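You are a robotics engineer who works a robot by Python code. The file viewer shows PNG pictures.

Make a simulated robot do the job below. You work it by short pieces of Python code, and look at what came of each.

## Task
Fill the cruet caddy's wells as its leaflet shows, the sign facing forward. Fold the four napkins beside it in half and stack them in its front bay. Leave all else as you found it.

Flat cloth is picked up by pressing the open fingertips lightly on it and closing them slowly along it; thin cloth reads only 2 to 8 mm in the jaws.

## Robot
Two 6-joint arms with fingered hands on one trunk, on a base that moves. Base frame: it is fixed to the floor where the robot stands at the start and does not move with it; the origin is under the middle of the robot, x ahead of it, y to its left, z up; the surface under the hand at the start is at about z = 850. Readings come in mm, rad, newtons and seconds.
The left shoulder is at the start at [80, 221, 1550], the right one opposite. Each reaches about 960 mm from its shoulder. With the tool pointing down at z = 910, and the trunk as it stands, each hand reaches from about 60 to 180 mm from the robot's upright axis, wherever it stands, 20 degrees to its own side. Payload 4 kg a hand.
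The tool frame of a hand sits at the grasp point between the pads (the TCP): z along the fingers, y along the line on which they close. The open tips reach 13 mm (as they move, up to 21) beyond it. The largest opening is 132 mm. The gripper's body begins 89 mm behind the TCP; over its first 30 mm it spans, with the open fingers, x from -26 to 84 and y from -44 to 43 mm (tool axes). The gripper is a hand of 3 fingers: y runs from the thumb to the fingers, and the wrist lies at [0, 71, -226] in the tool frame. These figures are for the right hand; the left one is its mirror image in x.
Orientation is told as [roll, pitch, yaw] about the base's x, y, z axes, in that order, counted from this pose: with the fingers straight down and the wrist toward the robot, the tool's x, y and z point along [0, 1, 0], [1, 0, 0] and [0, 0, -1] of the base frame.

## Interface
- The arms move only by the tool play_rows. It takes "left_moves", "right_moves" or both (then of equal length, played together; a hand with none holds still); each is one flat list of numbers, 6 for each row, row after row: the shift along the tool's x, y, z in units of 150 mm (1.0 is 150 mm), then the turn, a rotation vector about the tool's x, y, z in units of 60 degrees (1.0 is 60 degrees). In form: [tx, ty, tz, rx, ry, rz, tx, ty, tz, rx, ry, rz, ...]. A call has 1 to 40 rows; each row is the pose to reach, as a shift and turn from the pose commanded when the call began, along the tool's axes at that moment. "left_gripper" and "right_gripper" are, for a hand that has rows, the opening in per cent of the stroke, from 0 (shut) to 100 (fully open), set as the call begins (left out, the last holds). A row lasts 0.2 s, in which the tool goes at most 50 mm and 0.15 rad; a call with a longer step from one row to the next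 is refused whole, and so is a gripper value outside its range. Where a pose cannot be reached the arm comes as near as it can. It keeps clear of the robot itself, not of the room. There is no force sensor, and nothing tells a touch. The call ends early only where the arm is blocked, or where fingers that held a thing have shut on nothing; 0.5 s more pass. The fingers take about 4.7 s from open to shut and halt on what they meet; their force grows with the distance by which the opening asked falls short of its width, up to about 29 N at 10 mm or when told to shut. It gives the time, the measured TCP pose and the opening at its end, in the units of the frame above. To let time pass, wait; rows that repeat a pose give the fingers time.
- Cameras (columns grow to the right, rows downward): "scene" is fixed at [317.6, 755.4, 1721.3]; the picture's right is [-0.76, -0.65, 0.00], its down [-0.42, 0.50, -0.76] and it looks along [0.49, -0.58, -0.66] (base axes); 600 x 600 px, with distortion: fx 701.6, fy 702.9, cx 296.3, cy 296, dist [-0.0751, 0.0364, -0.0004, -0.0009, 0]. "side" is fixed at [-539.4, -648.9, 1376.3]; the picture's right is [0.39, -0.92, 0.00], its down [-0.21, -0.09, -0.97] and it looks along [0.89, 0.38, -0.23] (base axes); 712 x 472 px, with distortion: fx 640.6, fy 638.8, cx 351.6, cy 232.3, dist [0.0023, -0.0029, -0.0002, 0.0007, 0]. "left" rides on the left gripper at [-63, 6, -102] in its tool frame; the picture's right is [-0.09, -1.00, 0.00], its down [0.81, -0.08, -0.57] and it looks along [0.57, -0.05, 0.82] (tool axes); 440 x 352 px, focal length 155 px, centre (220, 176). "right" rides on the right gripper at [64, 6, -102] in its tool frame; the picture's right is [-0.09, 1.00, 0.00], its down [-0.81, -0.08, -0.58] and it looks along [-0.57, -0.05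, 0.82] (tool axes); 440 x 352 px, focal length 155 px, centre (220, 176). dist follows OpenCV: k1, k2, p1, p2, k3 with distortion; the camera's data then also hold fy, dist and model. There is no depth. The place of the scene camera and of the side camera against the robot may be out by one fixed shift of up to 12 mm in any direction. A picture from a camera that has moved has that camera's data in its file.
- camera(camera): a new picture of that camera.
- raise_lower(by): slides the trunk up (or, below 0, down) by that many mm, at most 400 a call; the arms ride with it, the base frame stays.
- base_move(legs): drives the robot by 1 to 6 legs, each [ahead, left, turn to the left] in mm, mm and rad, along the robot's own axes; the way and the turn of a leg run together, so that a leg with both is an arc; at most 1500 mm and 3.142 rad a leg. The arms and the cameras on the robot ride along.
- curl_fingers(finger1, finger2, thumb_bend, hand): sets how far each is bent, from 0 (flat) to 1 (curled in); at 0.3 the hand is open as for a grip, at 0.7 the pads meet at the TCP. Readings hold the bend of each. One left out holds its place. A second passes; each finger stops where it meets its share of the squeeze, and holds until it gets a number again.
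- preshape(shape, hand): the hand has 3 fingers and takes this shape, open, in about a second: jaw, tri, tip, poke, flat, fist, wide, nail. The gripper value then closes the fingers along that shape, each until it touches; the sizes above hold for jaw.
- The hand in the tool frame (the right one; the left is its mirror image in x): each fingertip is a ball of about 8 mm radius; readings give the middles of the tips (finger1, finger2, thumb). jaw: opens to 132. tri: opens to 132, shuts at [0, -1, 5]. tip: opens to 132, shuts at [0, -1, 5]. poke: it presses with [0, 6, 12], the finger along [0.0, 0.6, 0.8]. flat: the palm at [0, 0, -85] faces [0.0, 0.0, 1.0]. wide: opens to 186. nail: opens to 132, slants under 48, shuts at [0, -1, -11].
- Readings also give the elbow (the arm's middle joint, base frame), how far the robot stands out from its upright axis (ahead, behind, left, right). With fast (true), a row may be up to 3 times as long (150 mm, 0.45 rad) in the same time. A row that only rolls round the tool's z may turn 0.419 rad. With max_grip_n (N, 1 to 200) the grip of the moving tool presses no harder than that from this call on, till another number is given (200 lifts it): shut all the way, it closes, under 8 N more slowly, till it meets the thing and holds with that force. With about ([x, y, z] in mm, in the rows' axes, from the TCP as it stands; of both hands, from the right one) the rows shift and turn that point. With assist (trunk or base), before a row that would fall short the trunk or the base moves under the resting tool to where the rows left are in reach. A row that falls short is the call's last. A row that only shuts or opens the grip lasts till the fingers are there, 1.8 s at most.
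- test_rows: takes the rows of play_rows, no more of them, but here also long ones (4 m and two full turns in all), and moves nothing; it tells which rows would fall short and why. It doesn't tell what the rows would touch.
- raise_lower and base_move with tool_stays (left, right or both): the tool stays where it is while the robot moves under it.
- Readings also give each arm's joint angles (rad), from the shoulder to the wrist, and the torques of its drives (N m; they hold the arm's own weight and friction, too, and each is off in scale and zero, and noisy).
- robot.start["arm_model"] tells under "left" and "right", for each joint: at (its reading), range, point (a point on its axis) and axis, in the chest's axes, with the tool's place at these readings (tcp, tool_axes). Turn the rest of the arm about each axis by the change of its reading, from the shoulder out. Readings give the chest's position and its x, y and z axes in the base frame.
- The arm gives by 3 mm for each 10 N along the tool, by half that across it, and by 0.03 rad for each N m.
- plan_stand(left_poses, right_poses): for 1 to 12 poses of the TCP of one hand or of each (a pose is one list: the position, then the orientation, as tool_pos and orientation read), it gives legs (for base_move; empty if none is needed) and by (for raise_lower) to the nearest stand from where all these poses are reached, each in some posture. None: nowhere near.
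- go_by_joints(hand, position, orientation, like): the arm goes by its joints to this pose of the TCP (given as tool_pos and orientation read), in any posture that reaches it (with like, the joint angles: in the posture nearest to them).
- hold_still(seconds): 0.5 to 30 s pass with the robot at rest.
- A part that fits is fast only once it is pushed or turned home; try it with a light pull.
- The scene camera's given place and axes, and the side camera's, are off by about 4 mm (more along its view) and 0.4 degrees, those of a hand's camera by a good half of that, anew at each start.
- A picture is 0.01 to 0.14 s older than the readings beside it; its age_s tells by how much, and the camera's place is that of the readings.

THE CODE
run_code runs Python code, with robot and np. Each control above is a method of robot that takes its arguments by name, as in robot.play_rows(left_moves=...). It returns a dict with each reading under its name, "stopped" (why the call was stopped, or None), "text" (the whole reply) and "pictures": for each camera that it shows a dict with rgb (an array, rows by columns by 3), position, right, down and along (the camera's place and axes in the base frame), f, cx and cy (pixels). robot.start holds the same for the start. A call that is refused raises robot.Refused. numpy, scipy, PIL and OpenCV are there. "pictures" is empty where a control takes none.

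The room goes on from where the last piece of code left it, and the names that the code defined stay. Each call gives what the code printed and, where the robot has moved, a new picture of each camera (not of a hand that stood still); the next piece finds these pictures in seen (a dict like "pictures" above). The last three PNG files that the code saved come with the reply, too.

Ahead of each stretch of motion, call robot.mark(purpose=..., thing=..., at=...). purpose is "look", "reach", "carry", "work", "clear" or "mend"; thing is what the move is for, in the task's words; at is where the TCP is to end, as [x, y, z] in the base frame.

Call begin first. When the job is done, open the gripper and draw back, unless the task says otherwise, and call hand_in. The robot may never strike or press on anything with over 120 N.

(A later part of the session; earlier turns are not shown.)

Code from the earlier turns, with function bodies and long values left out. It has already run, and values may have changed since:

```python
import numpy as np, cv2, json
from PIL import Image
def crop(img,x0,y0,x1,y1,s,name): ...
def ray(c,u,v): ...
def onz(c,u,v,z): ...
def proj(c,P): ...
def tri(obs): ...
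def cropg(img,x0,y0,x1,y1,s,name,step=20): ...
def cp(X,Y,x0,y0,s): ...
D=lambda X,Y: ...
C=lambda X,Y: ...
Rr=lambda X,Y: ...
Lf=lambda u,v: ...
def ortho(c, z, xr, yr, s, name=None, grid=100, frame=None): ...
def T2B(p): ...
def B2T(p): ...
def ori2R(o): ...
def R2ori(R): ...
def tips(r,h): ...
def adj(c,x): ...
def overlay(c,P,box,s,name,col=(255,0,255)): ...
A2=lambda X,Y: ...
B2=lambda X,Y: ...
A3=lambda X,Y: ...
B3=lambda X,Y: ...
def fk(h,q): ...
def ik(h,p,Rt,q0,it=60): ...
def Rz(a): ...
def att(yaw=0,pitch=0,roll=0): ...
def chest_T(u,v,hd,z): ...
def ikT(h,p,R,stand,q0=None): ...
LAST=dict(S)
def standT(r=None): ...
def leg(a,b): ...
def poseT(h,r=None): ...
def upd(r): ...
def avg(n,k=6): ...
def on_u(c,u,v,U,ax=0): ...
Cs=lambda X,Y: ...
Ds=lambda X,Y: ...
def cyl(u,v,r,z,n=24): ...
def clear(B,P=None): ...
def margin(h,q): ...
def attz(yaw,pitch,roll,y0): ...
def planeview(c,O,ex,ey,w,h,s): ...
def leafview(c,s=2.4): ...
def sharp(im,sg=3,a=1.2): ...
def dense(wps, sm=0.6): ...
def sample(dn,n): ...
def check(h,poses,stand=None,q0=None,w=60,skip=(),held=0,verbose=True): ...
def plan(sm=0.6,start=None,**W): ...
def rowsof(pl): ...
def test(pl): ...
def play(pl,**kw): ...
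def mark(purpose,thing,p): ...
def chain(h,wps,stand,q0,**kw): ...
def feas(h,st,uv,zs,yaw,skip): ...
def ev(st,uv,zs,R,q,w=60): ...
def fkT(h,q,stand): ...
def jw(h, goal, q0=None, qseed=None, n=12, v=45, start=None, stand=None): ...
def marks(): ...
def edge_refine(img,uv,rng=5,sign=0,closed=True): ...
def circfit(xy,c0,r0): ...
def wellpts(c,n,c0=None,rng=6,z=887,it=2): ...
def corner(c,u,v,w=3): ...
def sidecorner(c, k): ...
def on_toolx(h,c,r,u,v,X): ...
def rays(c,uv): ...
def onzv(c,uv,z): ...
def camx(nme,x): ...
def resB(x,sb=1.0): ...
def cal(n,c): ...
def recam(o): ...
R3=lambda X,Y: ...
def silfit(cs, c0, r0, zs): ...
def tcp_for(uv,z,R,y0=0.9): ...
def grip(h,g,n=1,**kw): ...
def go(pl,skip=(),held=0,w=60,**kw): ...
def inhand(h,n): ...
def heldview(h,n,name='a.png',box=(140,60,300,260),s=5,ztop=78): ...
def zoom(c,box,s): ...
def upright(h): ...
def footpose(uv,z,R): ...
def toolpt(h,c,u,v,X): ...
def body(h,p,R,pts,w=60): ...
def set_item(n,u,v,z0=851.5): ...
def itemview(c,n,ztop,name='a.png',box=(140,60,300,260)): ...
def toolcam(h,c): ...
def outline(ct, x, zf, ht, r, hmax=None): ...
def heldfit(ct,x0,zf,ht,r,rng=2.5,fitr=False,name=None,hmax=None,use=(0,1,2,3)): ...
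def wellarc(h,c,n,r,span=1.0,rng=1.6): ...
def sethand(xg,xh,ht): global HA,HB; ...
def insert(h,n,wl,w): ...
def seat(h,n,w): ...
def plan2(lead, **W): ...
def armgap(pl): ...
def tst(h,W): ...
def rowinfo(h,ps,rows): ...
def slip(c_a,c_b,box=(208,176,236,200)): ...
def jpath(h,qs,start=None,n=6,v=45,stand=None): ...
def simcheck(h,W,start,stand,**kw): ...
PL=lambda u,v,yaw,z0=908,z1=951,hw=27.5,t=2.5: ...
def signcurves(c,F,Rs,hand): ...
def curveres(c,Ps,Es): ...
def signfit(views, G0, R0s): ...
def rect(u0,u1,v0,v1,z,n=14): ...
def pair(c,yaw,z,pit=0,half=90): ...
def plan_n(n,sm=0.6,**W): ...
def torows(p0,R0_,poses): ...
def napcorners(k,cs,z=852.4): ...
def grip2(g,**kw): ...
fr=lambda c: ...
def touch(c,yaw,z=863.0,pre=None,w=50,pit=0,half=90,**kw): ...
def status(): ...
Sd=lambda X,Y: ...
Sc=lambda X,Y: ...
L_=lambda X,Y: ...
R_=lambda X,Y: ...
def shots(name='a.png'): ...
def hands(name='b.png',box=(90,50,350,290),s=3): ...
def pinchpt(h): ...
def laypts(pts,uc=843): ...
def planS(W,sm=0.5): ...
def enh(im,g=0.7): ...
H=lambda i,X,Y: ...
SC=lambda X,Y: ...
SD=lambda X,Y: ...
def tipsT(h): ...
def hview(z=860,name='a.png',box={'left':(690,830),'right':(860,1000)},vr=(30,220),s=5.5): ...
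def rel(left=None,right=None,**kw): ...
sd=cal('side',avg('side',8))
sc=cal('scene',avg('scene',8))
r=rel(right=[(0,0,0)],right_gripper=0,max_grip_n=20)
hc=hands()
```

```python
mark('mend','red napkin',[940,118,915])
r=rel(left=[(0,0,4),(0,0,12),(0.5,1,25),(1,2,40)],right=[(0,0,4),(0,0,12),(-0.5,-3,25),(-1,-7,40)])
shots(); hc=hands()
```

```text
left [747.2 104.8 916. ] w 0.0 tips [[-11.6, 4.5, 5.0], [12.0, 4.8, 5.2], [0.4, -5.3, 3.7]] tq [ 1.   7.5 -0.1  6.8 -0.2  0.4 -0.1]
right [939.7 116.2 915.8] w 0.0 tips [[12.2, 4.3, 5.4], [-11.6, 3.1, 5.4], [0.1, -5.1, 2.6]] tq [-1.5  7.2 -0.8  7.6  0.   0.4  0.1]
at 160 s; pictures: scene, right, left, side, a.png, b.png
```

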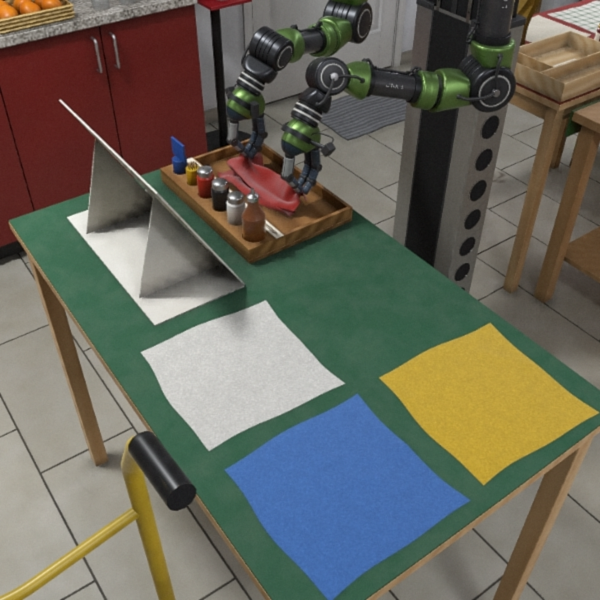

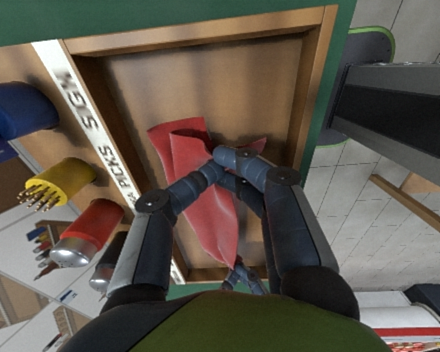

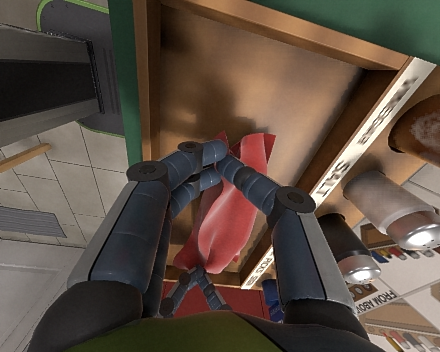

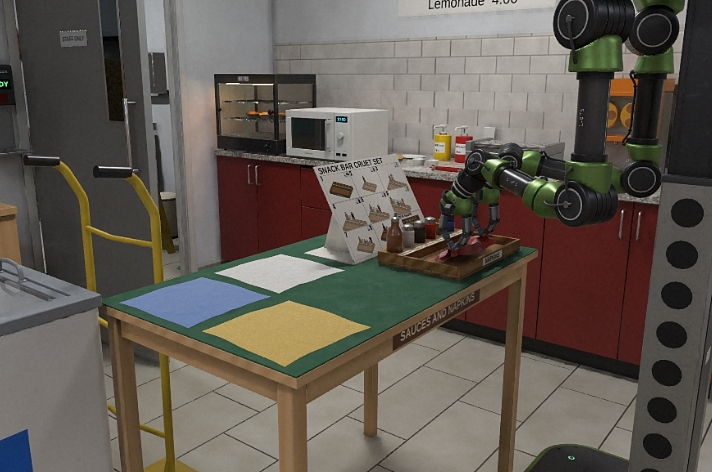

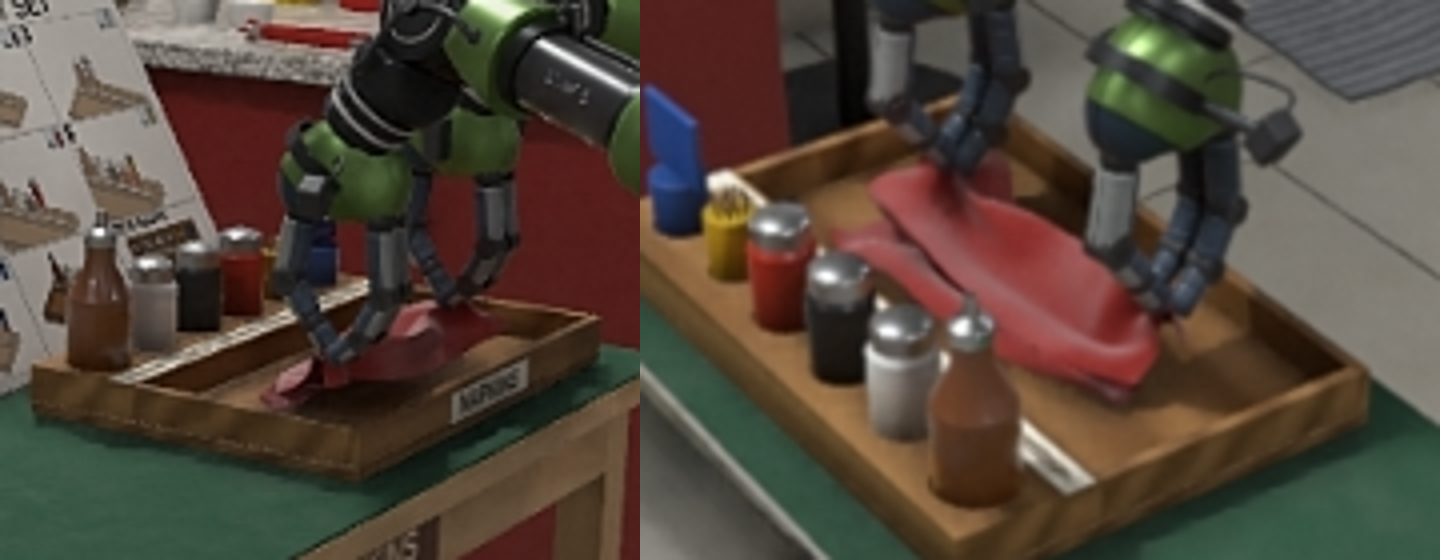

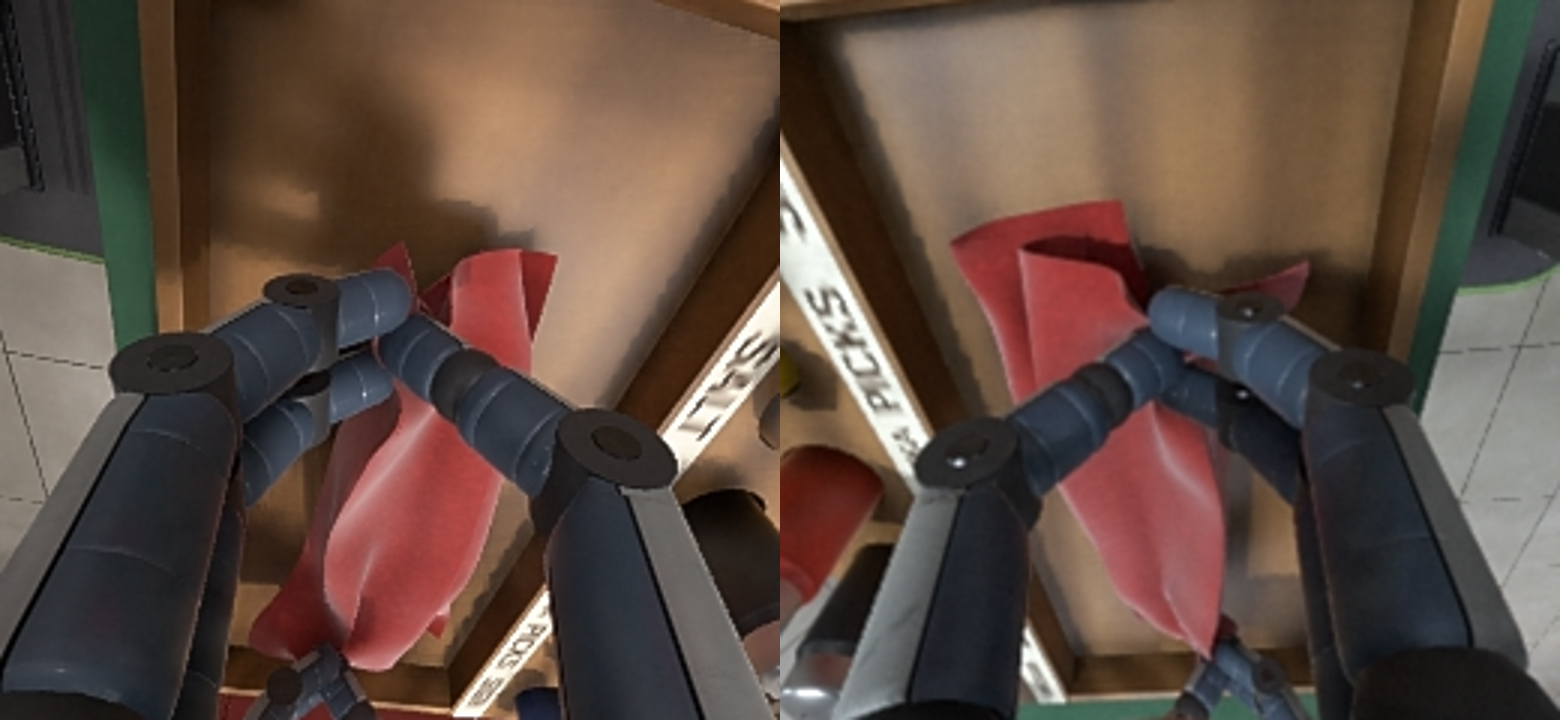

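```python
am=robot.start['arm_model']['left']
print([(j.get('range')) for j in am['joints']] if 'joints' in am else am)
st=standT()
for dz in (0,100):
  for pv,z,pit in [(70,1105,0),(70,1105,10),(70,1105,20),(100,1105,10),(190,990,0),(190,990,10),(130,920,10),(100,895,10)]:
    out=[]
    for h,u in (('left',747),('right',940)):
        q,w_=check(h,[(np.array([u,pv,z],float),att(180,pit))],stand=(*st[:3],st[3]+dz),w=5,verbose=False)
        out.append((round(w_['err'],1),round(w_['margin'],2),round(w_['items']),round(w_['leaf']),q.round(2).tolist()))
    print(dz,pv,z,pit,out[0],out[1][:4])
```

```text
{'at': [0.00017, 0.64019, 0.0, 0.98995, 0.00052, -1.82492, -0.0007], 'range': [[-1.8675, 1.8675], [-1.15192, 2.16421], [0.0, 0.0], [0.03491, 2.56563], [-2.86234, 2.86234], [-2.00713, 2.00713], [-3.00197, 3.00197]], 'point': [[73.7, 220.7, 104.0], [74.1, 220.7, 0.4], [141.6, 220.8, -89.5], [329.6, 220.8, -276.6], [441.2, 220.8, -307.6], [673.3, 220.9, -292.9], [660.0, 220.8, -361.7]], 'axis': [[-0.0038, -0.0001, 1.0], [0.0002, -1.0, -0.0001], [0.0, 0.0, 0.0], [0.0002, -1.0, -0.0001], [-0.998, -0.0002, -0.0631], [0.0001, -1.0, 0.0004], [0.1899, 0.0004, 0.9818]], 'slides': [False, False, False, False, False, False, False], 'tcp': [721.0, 220.7, -524.5], 'tool_axes': [[0.0005, 1.0, -0.0005], [0.8742, -0.0002, 0.4856], [0.4856, -0.0007, -0.8742]]}
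0 70 1105 0 (np.float64(0.0), np.float64(0.13), 199, 329, [-0.44, -0.04, 0.0, 2.43, -0.29, -1.75, -2.84]) (np.float64(0.0), np.float64(0.15), 218, 329)
0 70 1105 10 (np.float64(0.0), np.float64(0.07), 204, 334, [-0.5, -0.16, 0.0, 2.5, -0.39, -1.54, -2.78]) (np.float64(0.0), np.float64(0.08), 223, 334)
0 70 1105 20 (np.float64(0.0), np.float64(0.03), 207, 339, [-0.58, -0.29, 0.0, 2.53, -0.52, -1.32, -2.67]) (np.float64(0.0), np.float64(0.05), 224, 339)
0 100 1105 10 (np.float64(0.0), np.float64(0.14), 182, 308, [-0.45, -0.09, 0.0, 2.43, -0.35, -1.53, -2.82]) (np.float64(0.0), np.float64(0.15), 200, 308)
0 190 990 0 (np.float64(0.0), np.float64(0.16), 54, 168, [-0.31, 0.08, 0.0, 1.91, -0.21, -1.33, -2.84]) (np.float64(0.0), np.float64(0.16), 57, 168)
0 190 990 10 (np.float64(0.0), np.float64(0.22), 55, 173, [-0.34, -0.03, 0.0, 1.99, -0.29, -1.14, -2.78]) (np.float64(0.0), np.float64(0.22), 61, 173)
0 130 920 10 (np.float64(0.0), np.float64(0.37), 74, 190, [-0.41, -0.21, 0.0, 1.96, -0.39, -0.96, -2.63]) (np.float64(0.0), np.float64(0.37), 79, 190)
0 100 895 10 (np.float64(0.0), np.float64(0.46), 97, 209, [-0.45, -0.28, 0.0, 1.95, -0.45, -0.9, -2.54]) (np.float64(0.0), np.float64(0.46), 99, 209)
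100 70 1105 0 (np.float64(0.0), np.float64(0.26), 199, 329, [-0.44, -0.2, 0.0, 2.25, -0.29, -1.42, -2.74]) (np.float64(0.0), np.float64(0.26), 218, 329)
100 70 1105 10 (np.float64(0.0), np.float64(0.27), 204, 334, [-0.5, -0.31, 0.0, 2.3, -0.41, -1.22, -2.64]) (np.float64(0.0), np.float64(0.28), 223, 334)
100 70 1105 20 (np.float64(0.0), np.float64(0.26), 207, 339, [-0.58, -0.42, 0.0, 2.3, -0.6, -1.02, -2.47]) (np.float64(0.0), np.float64(0.27), 224, 339)
100 100 1105 10 (np.float64(0.0), np.float64(0.31), 182, 308, [-0.45, -0.24, 0.0, 2.24, -0.37, -1.21, -2.69]) (np.float64(0.0), np.float64(0.31), 200, 308)
100 190 990 0 (np.float64(0.0), np.float64(0.23), 54, 168, [-0.31, 0.03, 0.0, 1.67, -0.23, -1.05, -2.78]) (np.float64(0.0), np.float64(0.23), 57, 168)
100 190 990 10 (np.float64(0.0), np.float64(0.33), 55, 173, [-0.34, -0.06, 0.0, 1.73, -0.35, -0.86, -2.67]) (np.float64(0.0), np.float64(0.33), 61, 173)
100 130 920 10 (np.float64(0.0), np.float64(0.54), 74, 190, [-0.41, -0.19, 0.0, 1.65, -0.5, -0.7, -2.46]) (np.float64(0.0), np.float64(0.54), 79, 190)
100 100 895 10 (np.float64(0.0), np.float64(0.67), 97, 209, [-0.45, -0.24, 0.0, 1.62, -0.6, -0.65, -2.33]) (np.float64(0.0), np.float64(0.66), 99, 209)
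at 160 s; pictures: none, as the robot has not moved
```

```python
def two(pts,uc=843.5,sep=192):
    W={'left':[],'right':[]}
    for p in pts:
        pv,pz,pit,sp=p[:4]; sk=p[4] if len(p)>4 else 0; dz=p[5] if len(p)>5 else 0
        for h,s in (('left',-1),('right',1)): W[h].append((np.array([uc+s*sep/2,pv+s*sk,pz+s*dz],float),att(180,pit),sp))
    return W
W=two([(112,990,0,28),(95,1070,0,28),(78,1108,0,20)])
mark('mend','red napkin',W['right'][-1][0])
r=go(planS(W),w=5)
sd=cal('side',avg('side',6)); sc=cal('scene',avg('scene',6))
Image.fromarray(np.hstack([enh(zoom(sd,(410,140,540,290),6)),enh(zoom(sc,(200,40,350,240),4))[:900] if False else np.pad(enh(zoom(sc,(200,50,350,230),5)),((0,0),(0,0),(0,0)))])).save('a.png'); hc=hands()
```

```text
left {'err': 0.0, 'margin': 0.15, 'leaf': 208.87, 'items': 88.8, 'jump': 0.08} salt q [-0.43 -0.01  0.    2.42 -0.28 -1.75 -2.85] elbow [ 638. -225. 1105.]
right {'err': 0.0, 'margin': 0.15, 'leaf': 199.93, 'items': 82.75, 'jump': 0.08} picks q [-0.45  0.    0.    2.4  -0.28 -1.75 -2.85] elbow [1049. -226. 1105.]
left 10 rows; at [ 746.5   77.4 1107.1] err [-1.  -0.6 -0.9] rot [ 0.17 -0.   -0.13] w 0.0
right 10 rows; at [ 938.7   78.8 1107.4] err [-0.8  0.8 -0.6] rot [-0.   -0.11 -0.01] w 0.0
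at 164 s; pictures: scene, right, left, side, a.png, b.png
```

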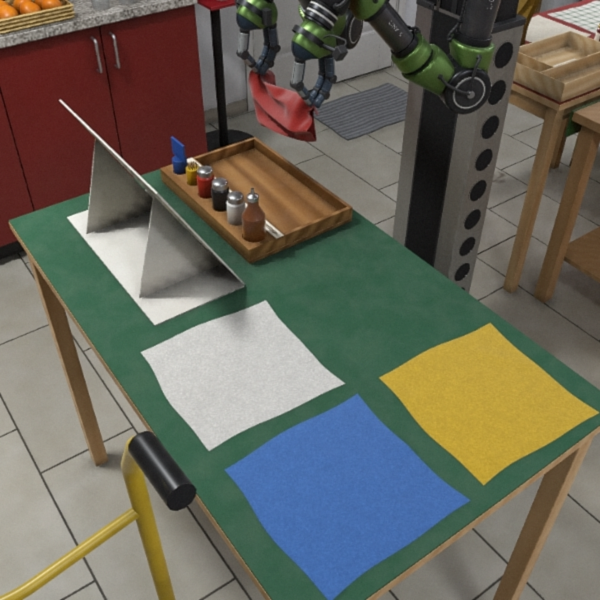

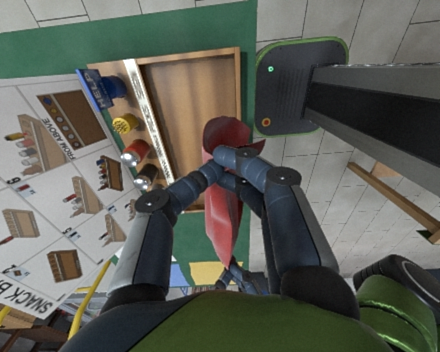

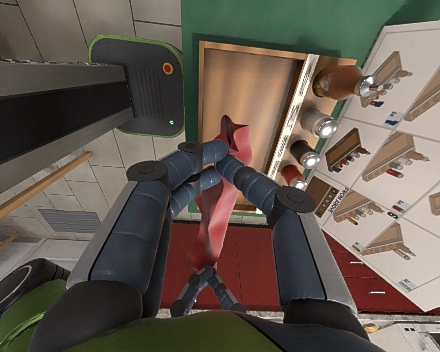

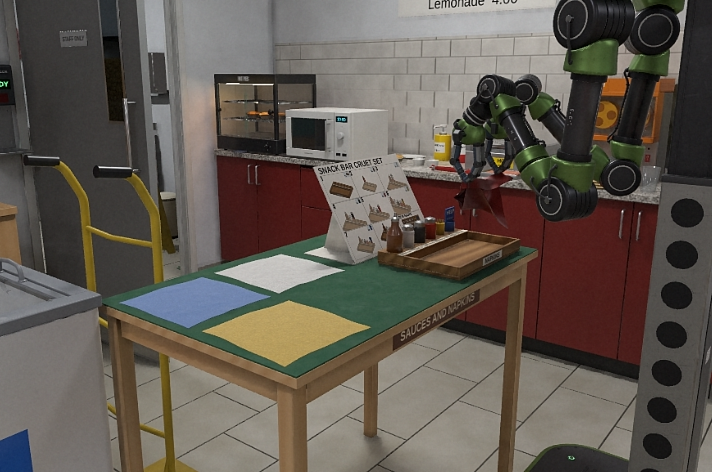

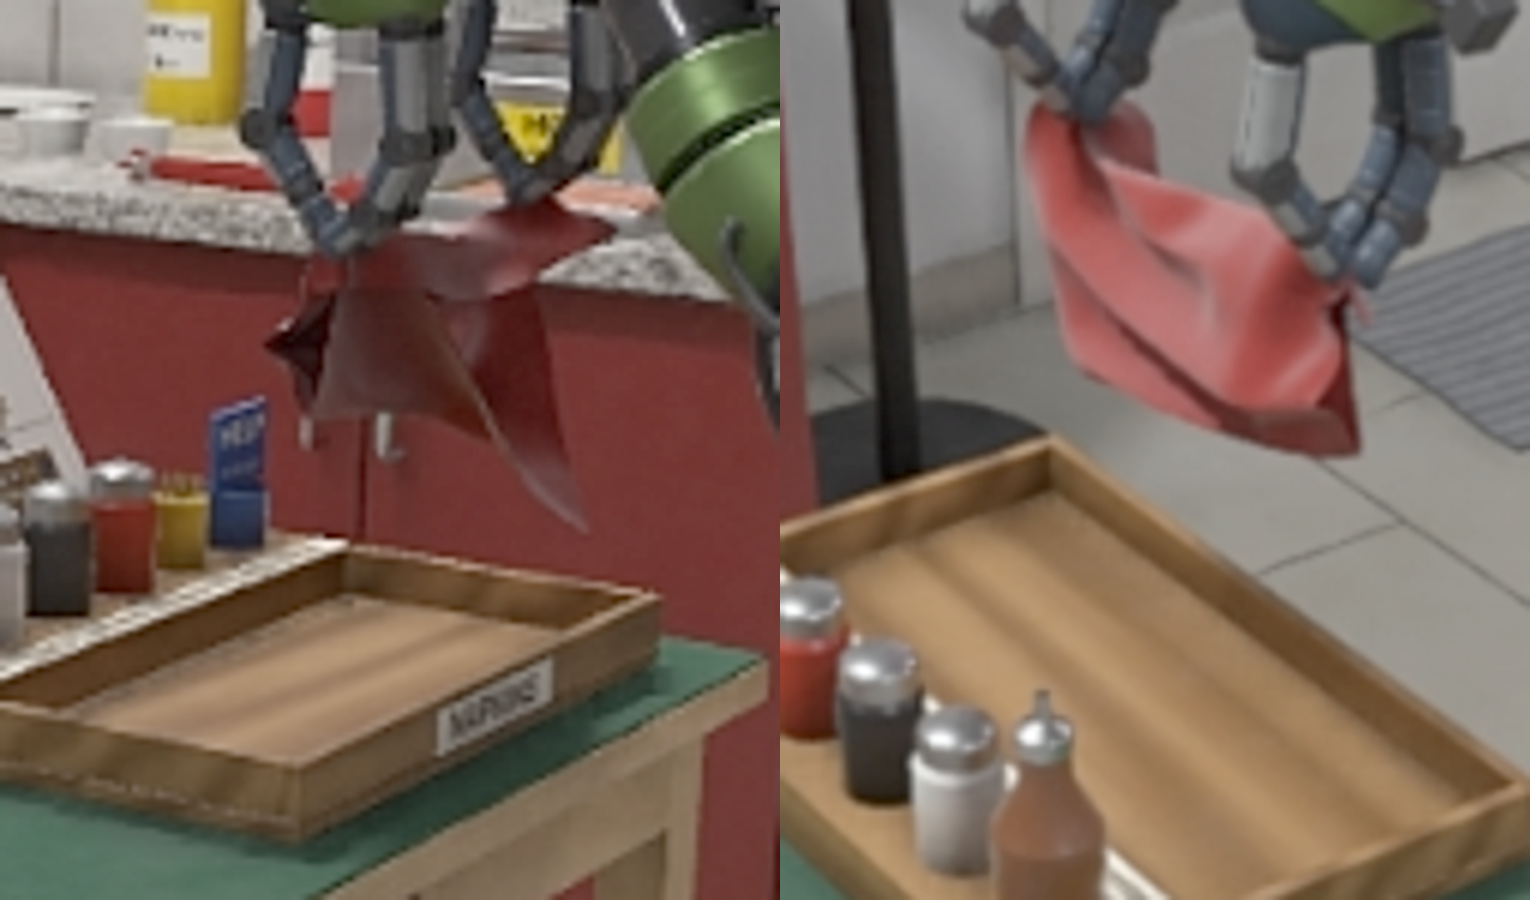

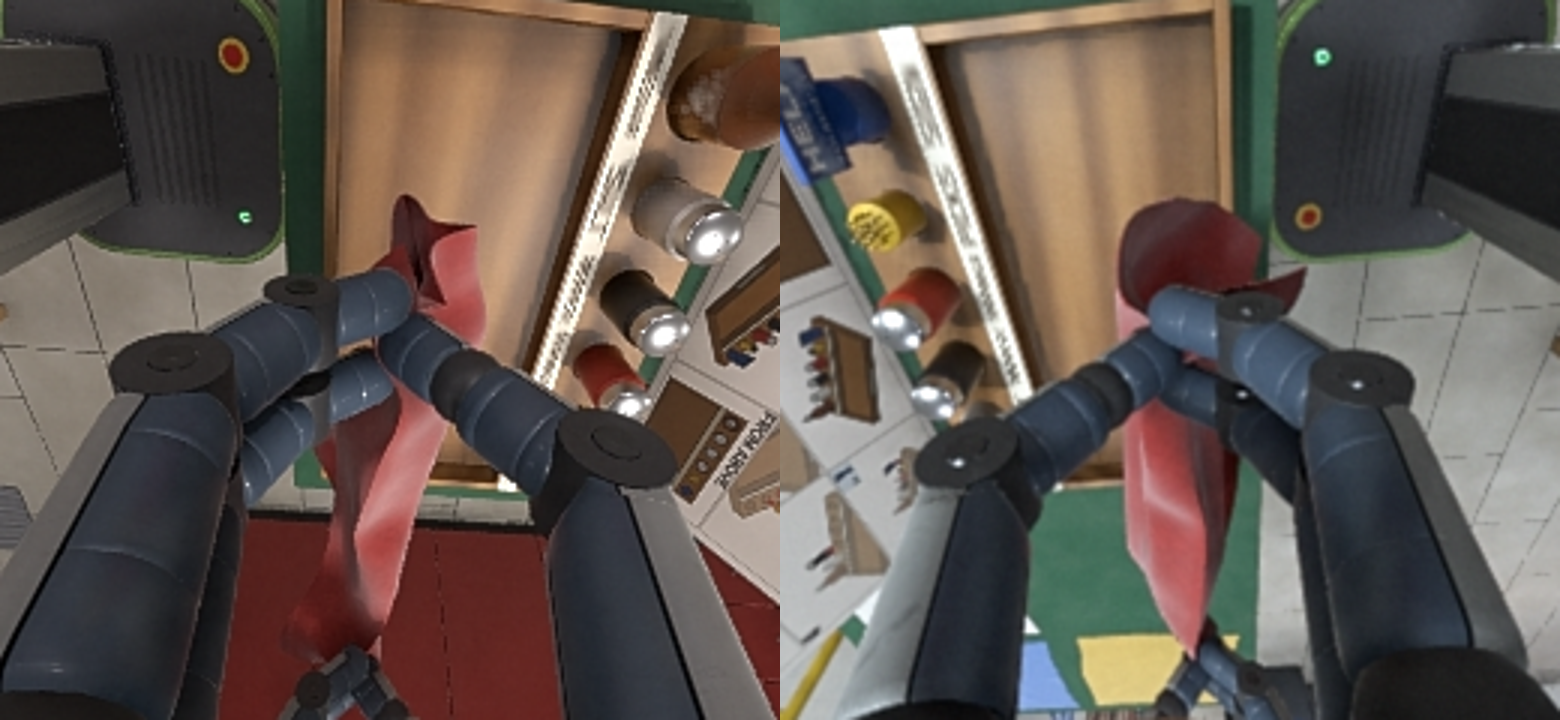

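```python
sd=cal('side',avg('side',10)); sc=cal('scene',avg('scene',10)); hc=[cal(h,avg(h,8)) for h in ['left','right']]
Image.fromarray(enh(zoom(sd,(445,160,525,240),14),0.55)).save('a.png')
Image.fromarray(enh(zoom(sc,(238,58,328,148),12),0.8)).save('b.png')
Image.fromarray(np.hstack([enh(zoom(hc[0],(175,105,265,285),7),0.6),enh(zoom(hc[1],(190,105,280,285),7),0.6)])).save('c.png')
```

```text
at 164 s; pictures: a.png, b.png, c.png
```

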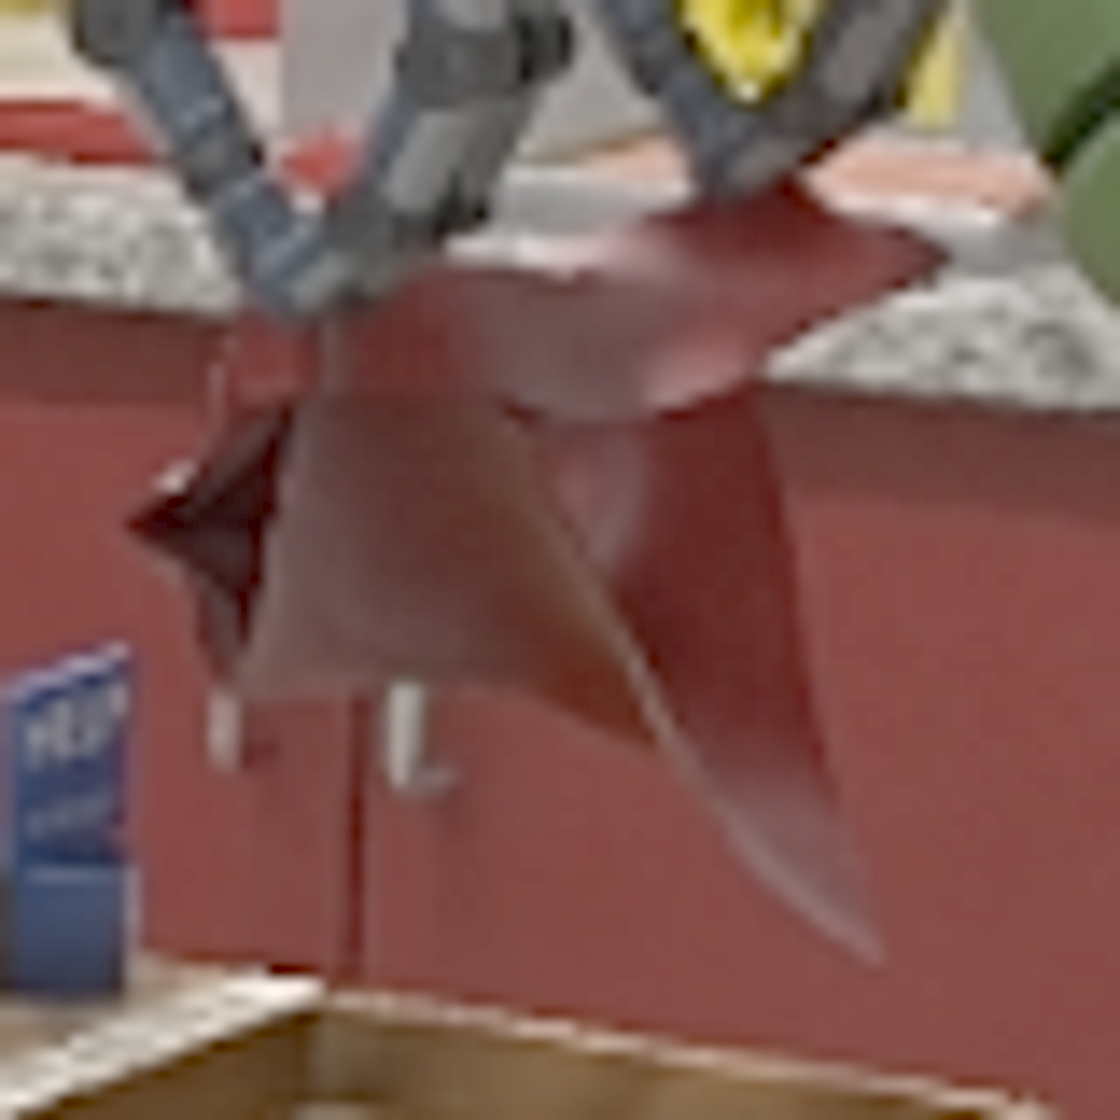

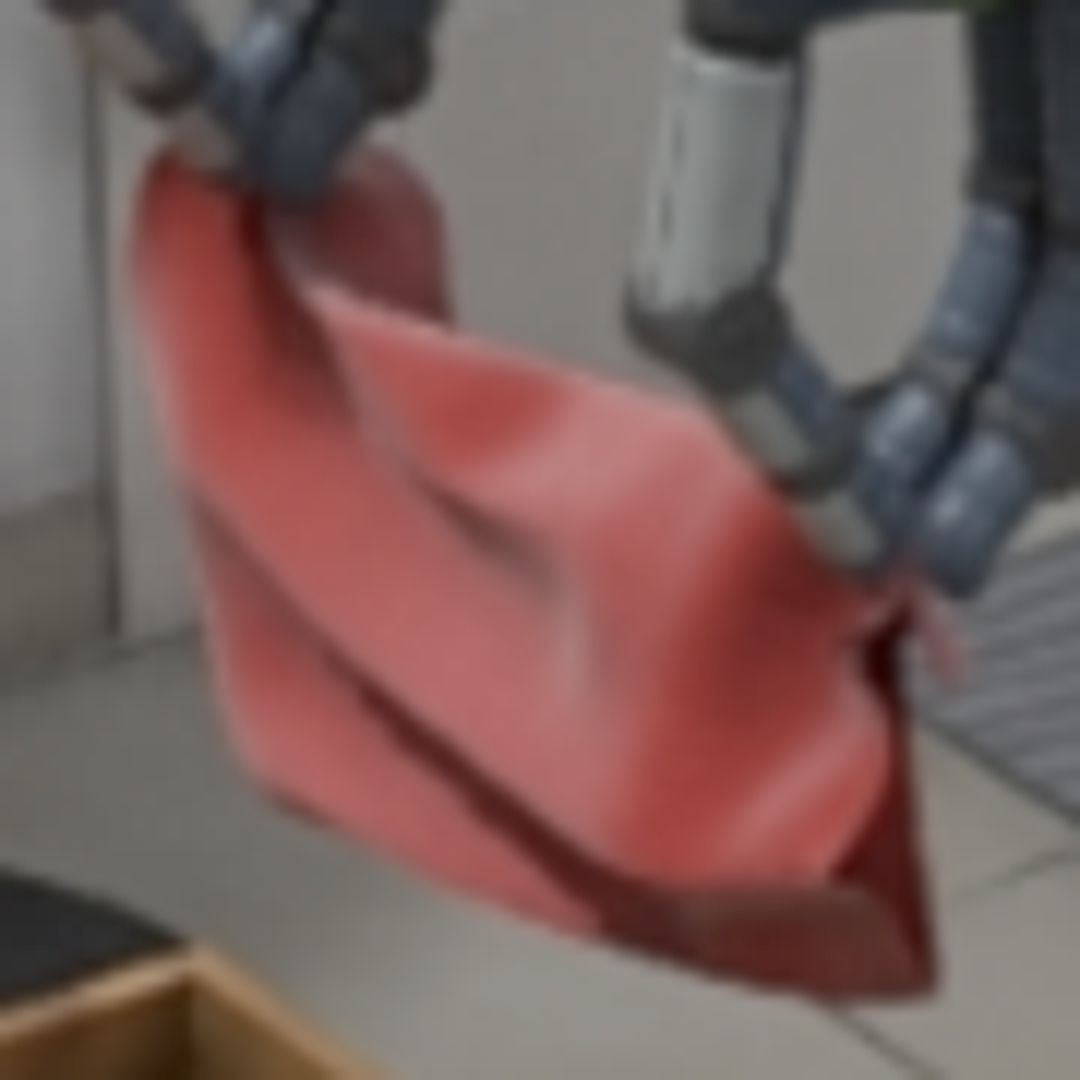

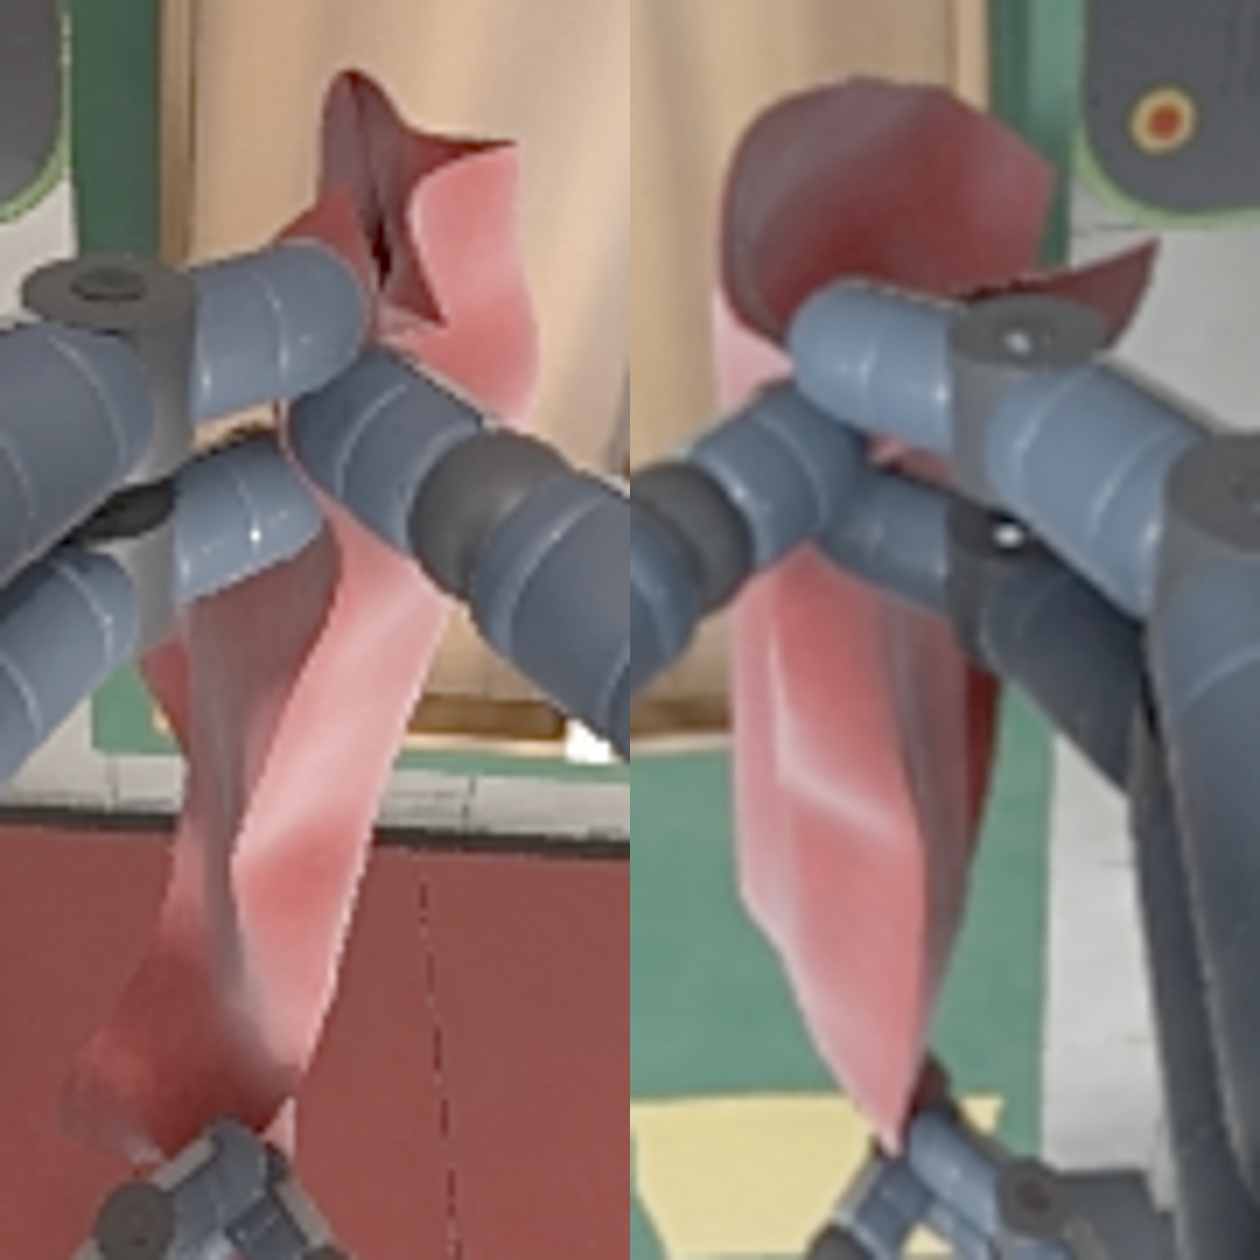

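```python
print(att(180,0,30)[:,2])
st=standT(); st2=(*st[:3],st[3]+100)
for uR,v in [(905,90),(930,90),(905,130)]:
  for rl,rr,ang in [(55,0,65),(55,25,65),(65,30,65),(45,20,65),(65,45,65)]:
    pr=np.array([uR,v,1200.]); pl_=pr+186*np.array([-np.cos(np.radians(ang)),0,-np.sin(np.radians(ang))])
    out={}
    for h,p,ro in (('left',pl_,rl),('right',pr,rr)):
        q=np.array(LAST[h+'_joint angles']); p0=poseT(h)[0]+[0,0,100]
        ps=[(p0+(p-p0)*t,att(180,0,ro*t)) for t in np.linspace(0,1,12)]
        q,w_=check(h,ps,stand=st2,w=50,verbose=False); out[h]=(q,w_,ps[-1])
    Bs={}
    for h in out:
        q,e,pts=ikT(h,*out[h][2],st2,q0=out[h][0]); Bs[h]=body(h,*out[h][2],pts,50)
    gap=min(np.linalg.norm(a-b)-ra-rb for a,ra in Bs['left'] for b,rb in Bs['right'])
    print(uR,v,rl,rr,'gap',round(gap),[(h,round(o[1]['err'],1),round(o[1]['margin'],2),round(o[1]['items']),o[0].round(2).tolist()) for h,o in out.items()])
```

```text
[ 0.5   0.   -0.87]
905 90 55 0 gap 132 [('left', np.float64(26.5), np.float64(0.0), 135, [-0.05, -0.27, 0.0, 1.81, 0.95, -0.8, -3.0]), ('right', np.float64(0.0), np.float64(0.16), 271, [-0.53, 0.05, 0.0, 2.31, -0.33, -1.73, -2.78])]
905 90 55 25 gap 132 [('left', np.float64(26.5), np.float64(0.0), 135, [-0.05, -0.27, 0.0, 1.81, 0.95, -0.8, -3.0]), ('right', np.float64(0.0), np.float64(0.07), 271, [-0.75, 0.15, 0.0, 2.12, -0.76, -1.82, -2.93])]
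905 90 65 30 gap 144 [('left', np.float64(65.8), np.float64(0.0), 134, [0.03, -0.25, 0.0, 1.69, 1.24, -0.84, -3.0]), ('right', np.float64(0.0), np.float64(0.04), 271, [-0.78, 0.16, 0.0, 2.07, -0.84, -1.83, -2.96])]
905 90 45 20 gap 111 [('left', np.float64(0.0), np.float64(0.07), 136, [-0.14, -0.28, 0.0, 1.9, 0.64, -0.82, -2.93]), ('right', np.float64(0.0), np.float64(0.1), 271, [-0.71, 0.13, 0.0, 2.16, -0.68, -1.81, -2.91])]
905 90 65 45 gap 113 [('left', np.float64(65.8), np.float64(0.0), 134, [0.03, -0.25, 0.0, 1.69, 1.24, -0.84, -3.0]), ('right', np.float64(7.2), np.float64(0.0), 271, [-0.86, 0.2, 0.0, 1.9, -1.05, -1.83, -3.0])]
930 90 55 0 gap 132 [('left', np.float64(8.9), np.float64(0.0), 137, [-0.14, -0.27, 0.0, 1.81, 0.89, -0.73, -3.0]), ('right', np.float64(0.0), np.float64(0.16), 266, [-0.46, 0.02, 0.0, 2.35, -0.28, -1.72, -2.83])]
930 90 55 25 gap 132 [('left', np.float64(8.9), np.float64(0.0), 137, [-0.14, -0.27, 0.0, 1.81, 0.89, -0.73, -3.0]), ('right', np.float64(0.0), np.float64(0.03), 266, [-0.7, 0.11, 0.0, 2.17, -0.74, -1.8, -2.97])]
930 90 65 30 gap 144 [('left', np.float64(56.4), np.float64(0.0), 135, [-0.07, -0.25, 0.0, 1.69, 1.22, -0.75, -3.0]), ('right', np.float64(0.0), np.float64(0.0), 266, [-0.73, 0.12, 0.0, 2.12, -0.82, -1.81, -3.0])]
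930 90 45 20 gap 111 [('left', np.float64(0.0), np.float64(0.15), 138, [-0.23, -0.26, 0.0, 1.89, 0.56, -0.77, -2.83]), ('right', np.float64(0.0), np.float64(0.06), 266, [-0.66, 0.09, 0.0, 2.21, -0.66, -1.79, -2.94])]
930 90 65 45 gap 113 [('left', np.float64(56.4), np.float64(0.0), 135, [-0.07, -0.25, 0.0, 1.69, 1.22, -0.75, -3.0]), ('right', np.float64(14.1), np.float64(0.0), 267, [-0.82, 0.15, 0.0, 1.96, -1.04, -1.81, -3.0])]
905 130 55 0 gap 132 [('left', np.float64(24.6), np.float64(0.0), 107, [-0.04, -0.17, 0.0, 1.72, 0.94, -0.82, -3.0]), ('right', np.float64(0.0), np.float64(0.16), 253, [-0.47, 0.13, 0.0, 2.21, -0.29, -1.7, -2.81])]
905 130 55 25 gap 132 [('left', np.float64(24.6), np.float64(0.0), 107, [-0.04, -0.17, 0.0, 1.72, 0.94, -0.82, -3.0]), ('right', np.float64(0.0), np.float64(0.05), 253, [-0.68, 0.22, 0.0, 2.02, -0.73, -1.77, -2.95])]
905 130 65 30 gap 144 [('left', np.float64(62.5), np.float64(0.0), 106, [0.02, -0.15, 0.0, 1.6, 1.23, -0.84, -3.0]), ('right', np.float64(0.0), np.float64(0.02), 253, [-0.72, 0.23, 0.0, 1.97, -0.81, -1.77, -2.98])]
905 130 45 20 gap 111 [('left', np.float64(0.0), np.float64(0.06), 109, [-0.12, -0.17, 0.0, 1.81, 0.65, -0.84, -2.94]), ('right', np.float64(0.0), np.float64(0.07), 253, [-0.65, 0.2, 0.0, 2.07, -0.65, -1.76, -2.93])]
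905 130 65 45 gap 113 [('left', np.float64(62.5), np.float64(0.0), 106, [0.02, -0.15, 0.0, 1.6, 1.23, -0.84, -3.0]), ('right', np.float64(8.7), np.float64(0.0), 254, [-0.8, 0.26, 0.0, 1.81, -1.02, -1.77, -3.0])]
at 164 s; pictures: none, as the robot has not moved
```

```python
for uR,v in [(940,90),(960,90),(980,90)]:
  for rl,rr,ang,yw,pt in [(55,15,73,0,0),(60,15,73,0,0),(60,15,73,10,0),(60,15,73,0,-10),(60,15,73,0,10)]:
    pr=np.array([uR,v,1200.]); pl_=pr+186*np.array([-np.cos(np.radians(ang)),0,-np.sin(np.radians(ang))])
    out={}
    for h,p,ro,y,pp in (('left',pl_,rl,yw,pt),('right',pr,rr,0,0)):
        p0=poseT(h)[0]+[0,0,100]
        ps=[(p0+(p-p0)*t,att(180+y*t,pp*t,ro*t)) for t in np.linspace(0,1,12)]
        q,w_=check(h,ps,stand=st2,w=50,verbose=False); out[h]=(q,w_,ps[-1])
    Bs={}
    for h in out:
        q,e,pts=ikT(h,*out[h][2],st2,q0=out[h][0]); Bs[h]=body(h,*out[h][2],pts,50)
    gap=min(np.linalg.norm(a-b)-ra-rb for a,ra in Bs['left'] for b,rb in Bs['right'])
    print(uR,v,rl,yw,pt,'gap',round(gap),[(h,float(round(o[1]['err'],1)),float(round(o[1]['margin'],2)),o[0].round(2).tolist()) for h,o in out.items()])
```

```text
940 90 55 0 0 gap 115 [('left', 0.0, 0.05, [-0.26, -0.25, 0.0, 1.76, 0.82, -0.63, -2.95]), ('right', 0.0, 0.07, [-0.59, 0.06, 0.0, 2.27, -0.56, -1.78, -2.93])]
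940 90 60 0 0 gap 125 [('left', 18.9, 0.0, [-0.23, -0.24, 0.0, 1.71, 1.02, -0.62, -3.0]), ('right', 0.0, 0.07, [-0.59, 0.06, 0.0, 2.27, -0.56, -1.78, -2.93])]
940 90 60 10 0 gap 128 [('left', 0.0, 0.15, [-0.25, -0.24, 0.0, 1.74, 0.79, -0.65, -2.74]), ('right', 0.0, 0.07, [-0.59, 0.06, 0.0, 2.27, -0.56, -1.78, -2.93])]
940 90 60 0 -10 gap 130 [('left', 23.3, 0.0, [-0.17, -0.15, 0.0, 1.64, 1.04, -0.85, -3.0]), ('right', 0.0, 0.07, [-0.59, 0.06, 0.0, 2.27, -0.56, -1.78, -2.93])]
940 90 60 0 10 gap 122 [('left', 5.7, 0.0, [-0.32, -0.32, 0.0, 1.75, 0.97, -0.35, -3.0]), ('right', 0.0, 0.07, [-0.59, 0.06, 0.0, 2.27, -0.56, -1.78, -2.93])]
960 90 55 0 0 gap 115 [('left', 0.0, 0.14, [-0.33, -0.23, 0.0, 1.75, 0.76, -0.58, -2.86]), ('right', 0.0, 0.03, [-0.54, 0.04, 0.0, 2.3, -0.53, -1.76, -2.97])]
960 90 60 0 0 gap 125 [('left', 3.8, 0.0, [-0.29, -0.23, 0.0, 1.7, 0.97, -0.56, -3.0]), ('right', 0.0, 0.03, [-0.54, 0.04, 0.0, 2.3, -0.53, -1.76, -2.97])]
960 90 60 10 0 gap 128 [('left', 0.0, 0.15, [-0.31, -0.23, 0.0, 1.73, 0.72, -0.6, -2.66]), ('right', 0.0, 0.03, [-0.54, 0.04, 0.0, 2.3, -0.53, -1.76, -2.97])]
960 90 60 0 -10 gap 130 [('left', 13.7, 0.0, [-0.23, -0.14, 0.0, 1.63, 1.01, -0.8, -3.0]), ('right', 0.0, 0.03, [-0.54, 0.04, 0.0, 2.3, -0.53, -1.76, -2.97])]
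960 90 60 0 10 gap 122 [('left', 0.0, 0.13, [-0.39, -0.31, 0.0, 1.74, 0.83, -0.29, -2.87]), ('right', 0.0, 0.03, [-0.54, 0.04, 0.0, 2.3, -0.53, -1.76, -2.97])]
980 90 55 0 0 gap 115 [('left', 0.0, 0.15, [-0.39, -0.21, 0.0, 1.73, 0.68, -0.54, -2.77]), ('right', 0.7, 0.0, [-0.48, 0.02, 0.0, 2.33, -0.49, -1.75, -3.0])]
980 90 60 0 0 gap 125 [('left', 0.0, 0.06, [-0.36, -0.21, 0.0, 1.68, 0.91, -0.51, -2.94]), ('right', 0.7, 0.0, [-0.48, 0.02, 0.0, 2.33, -0.49, -1.75, -3.0])]
980 90 60 10 0 gap 128 [('left', 0.0, 0.15, [-0.38, -0.21, 0.0, 1.71, 0.65, -0.56, -2.56]), ('right', 0.7, 0.0, [-0.48, 0.02, 0.0, 2.33, -0.49, -1.75, -3.0])]
980 90 60 0 -10 gap 130 [('left', 3.6, 0.0, [-0.29, -0.12, 0.0, 1.61, 0.98, -0.75, -3.0]), ('right', 0.7, 0.0, [-0.48, 0.02, 0.0, 2.33, -0.49, -1.75, -3.0])]
980 90 60 0 10 gap 122 [('left', 0.0, 0.15, [-0.46, -0.28, 0.0, 1.72, 0.65, -0.25, -2.67]), ('right', 0.7, 0.0, [-0.48, 0.02, 0.0, 2.33, -0.49, -1.75, -3.0])]
at 164 s; pictures: none, as the robot has not moved
```

```python
mark('mend','red napkin',[945,90,1203])
upd(robot.raise_lower(by=100))
print(standT(),poseT('left')[0],poseT('right')[0])
p0=poseT('right')[0]; pr=np.array([945,90,1203.]); W={'left':[],'right':[]}
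for t in np.linspace(0.2,1,5):
    c=p0+(pr-p0)*t; a=np.radians(73*t)
    W['right'].append((c,att(180,0,12*t),25)); W['left'].append((c+(191-5*t)*np.array([-np.cos(a),0,-np.sin(a)]),att(180+6*t,0,56*t),25))
pl=plan(**W); print(armgap(pl),len(pl['left']))
r=go(pl,w=10)
def airshots(name='a.png'):
    global sd,sc
    sd=cal('side',avg('side',6)); sc=cal('scene',avg('scene',6))
    Image.fromarray(np.hstack([enh(zoom(sd,(430,110,560,260),6),0.6),enh(zoom(sc,(200,0,350,180),5))])).save(name)
airshots(); hc=hands(box=(70,30,370,320),s=3)
```

```text
(np.float64(843.39737518955), np.float64(-341.74775423311456), np.float64(89.32287960311169), 1579.1) [ 746.77   77.8  1207.3 ] [ 939.     78.98 1207.  ]
78 12
left {'err': 0.01, 'margin': 0.15, 'leaf': 259.25, 'items': 140.78, 'jump': 0.12} pepper q [-0.28 -0.24  0.    1.78  0.7  -0.64 -2.74] elbow [ 608. -306. 1206.]
right {'err': 0.03, 'margin': 0.07, 'leaf': 356.7, 'items': 277.78, 'jump': 0.03} sign q [-0.55  0.06  0.    2.3  -0.49 -1.77 -2.93] elbow [1035. -211. 1207.]
left 12 rows; at [ 890.7   89.8 1025.6] err [ 0.1 -0.2  0.5] rot [-0.02  0.05  0.11] w 0.0
right 12 rows; at [ 945.    90.1 1203.5] err [0.  0.1 0.5] rot [ 0.11 -0.2   0.16] w 0.0
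at 170 s; pictures: scene, right, left, side, a.png, b.png
```

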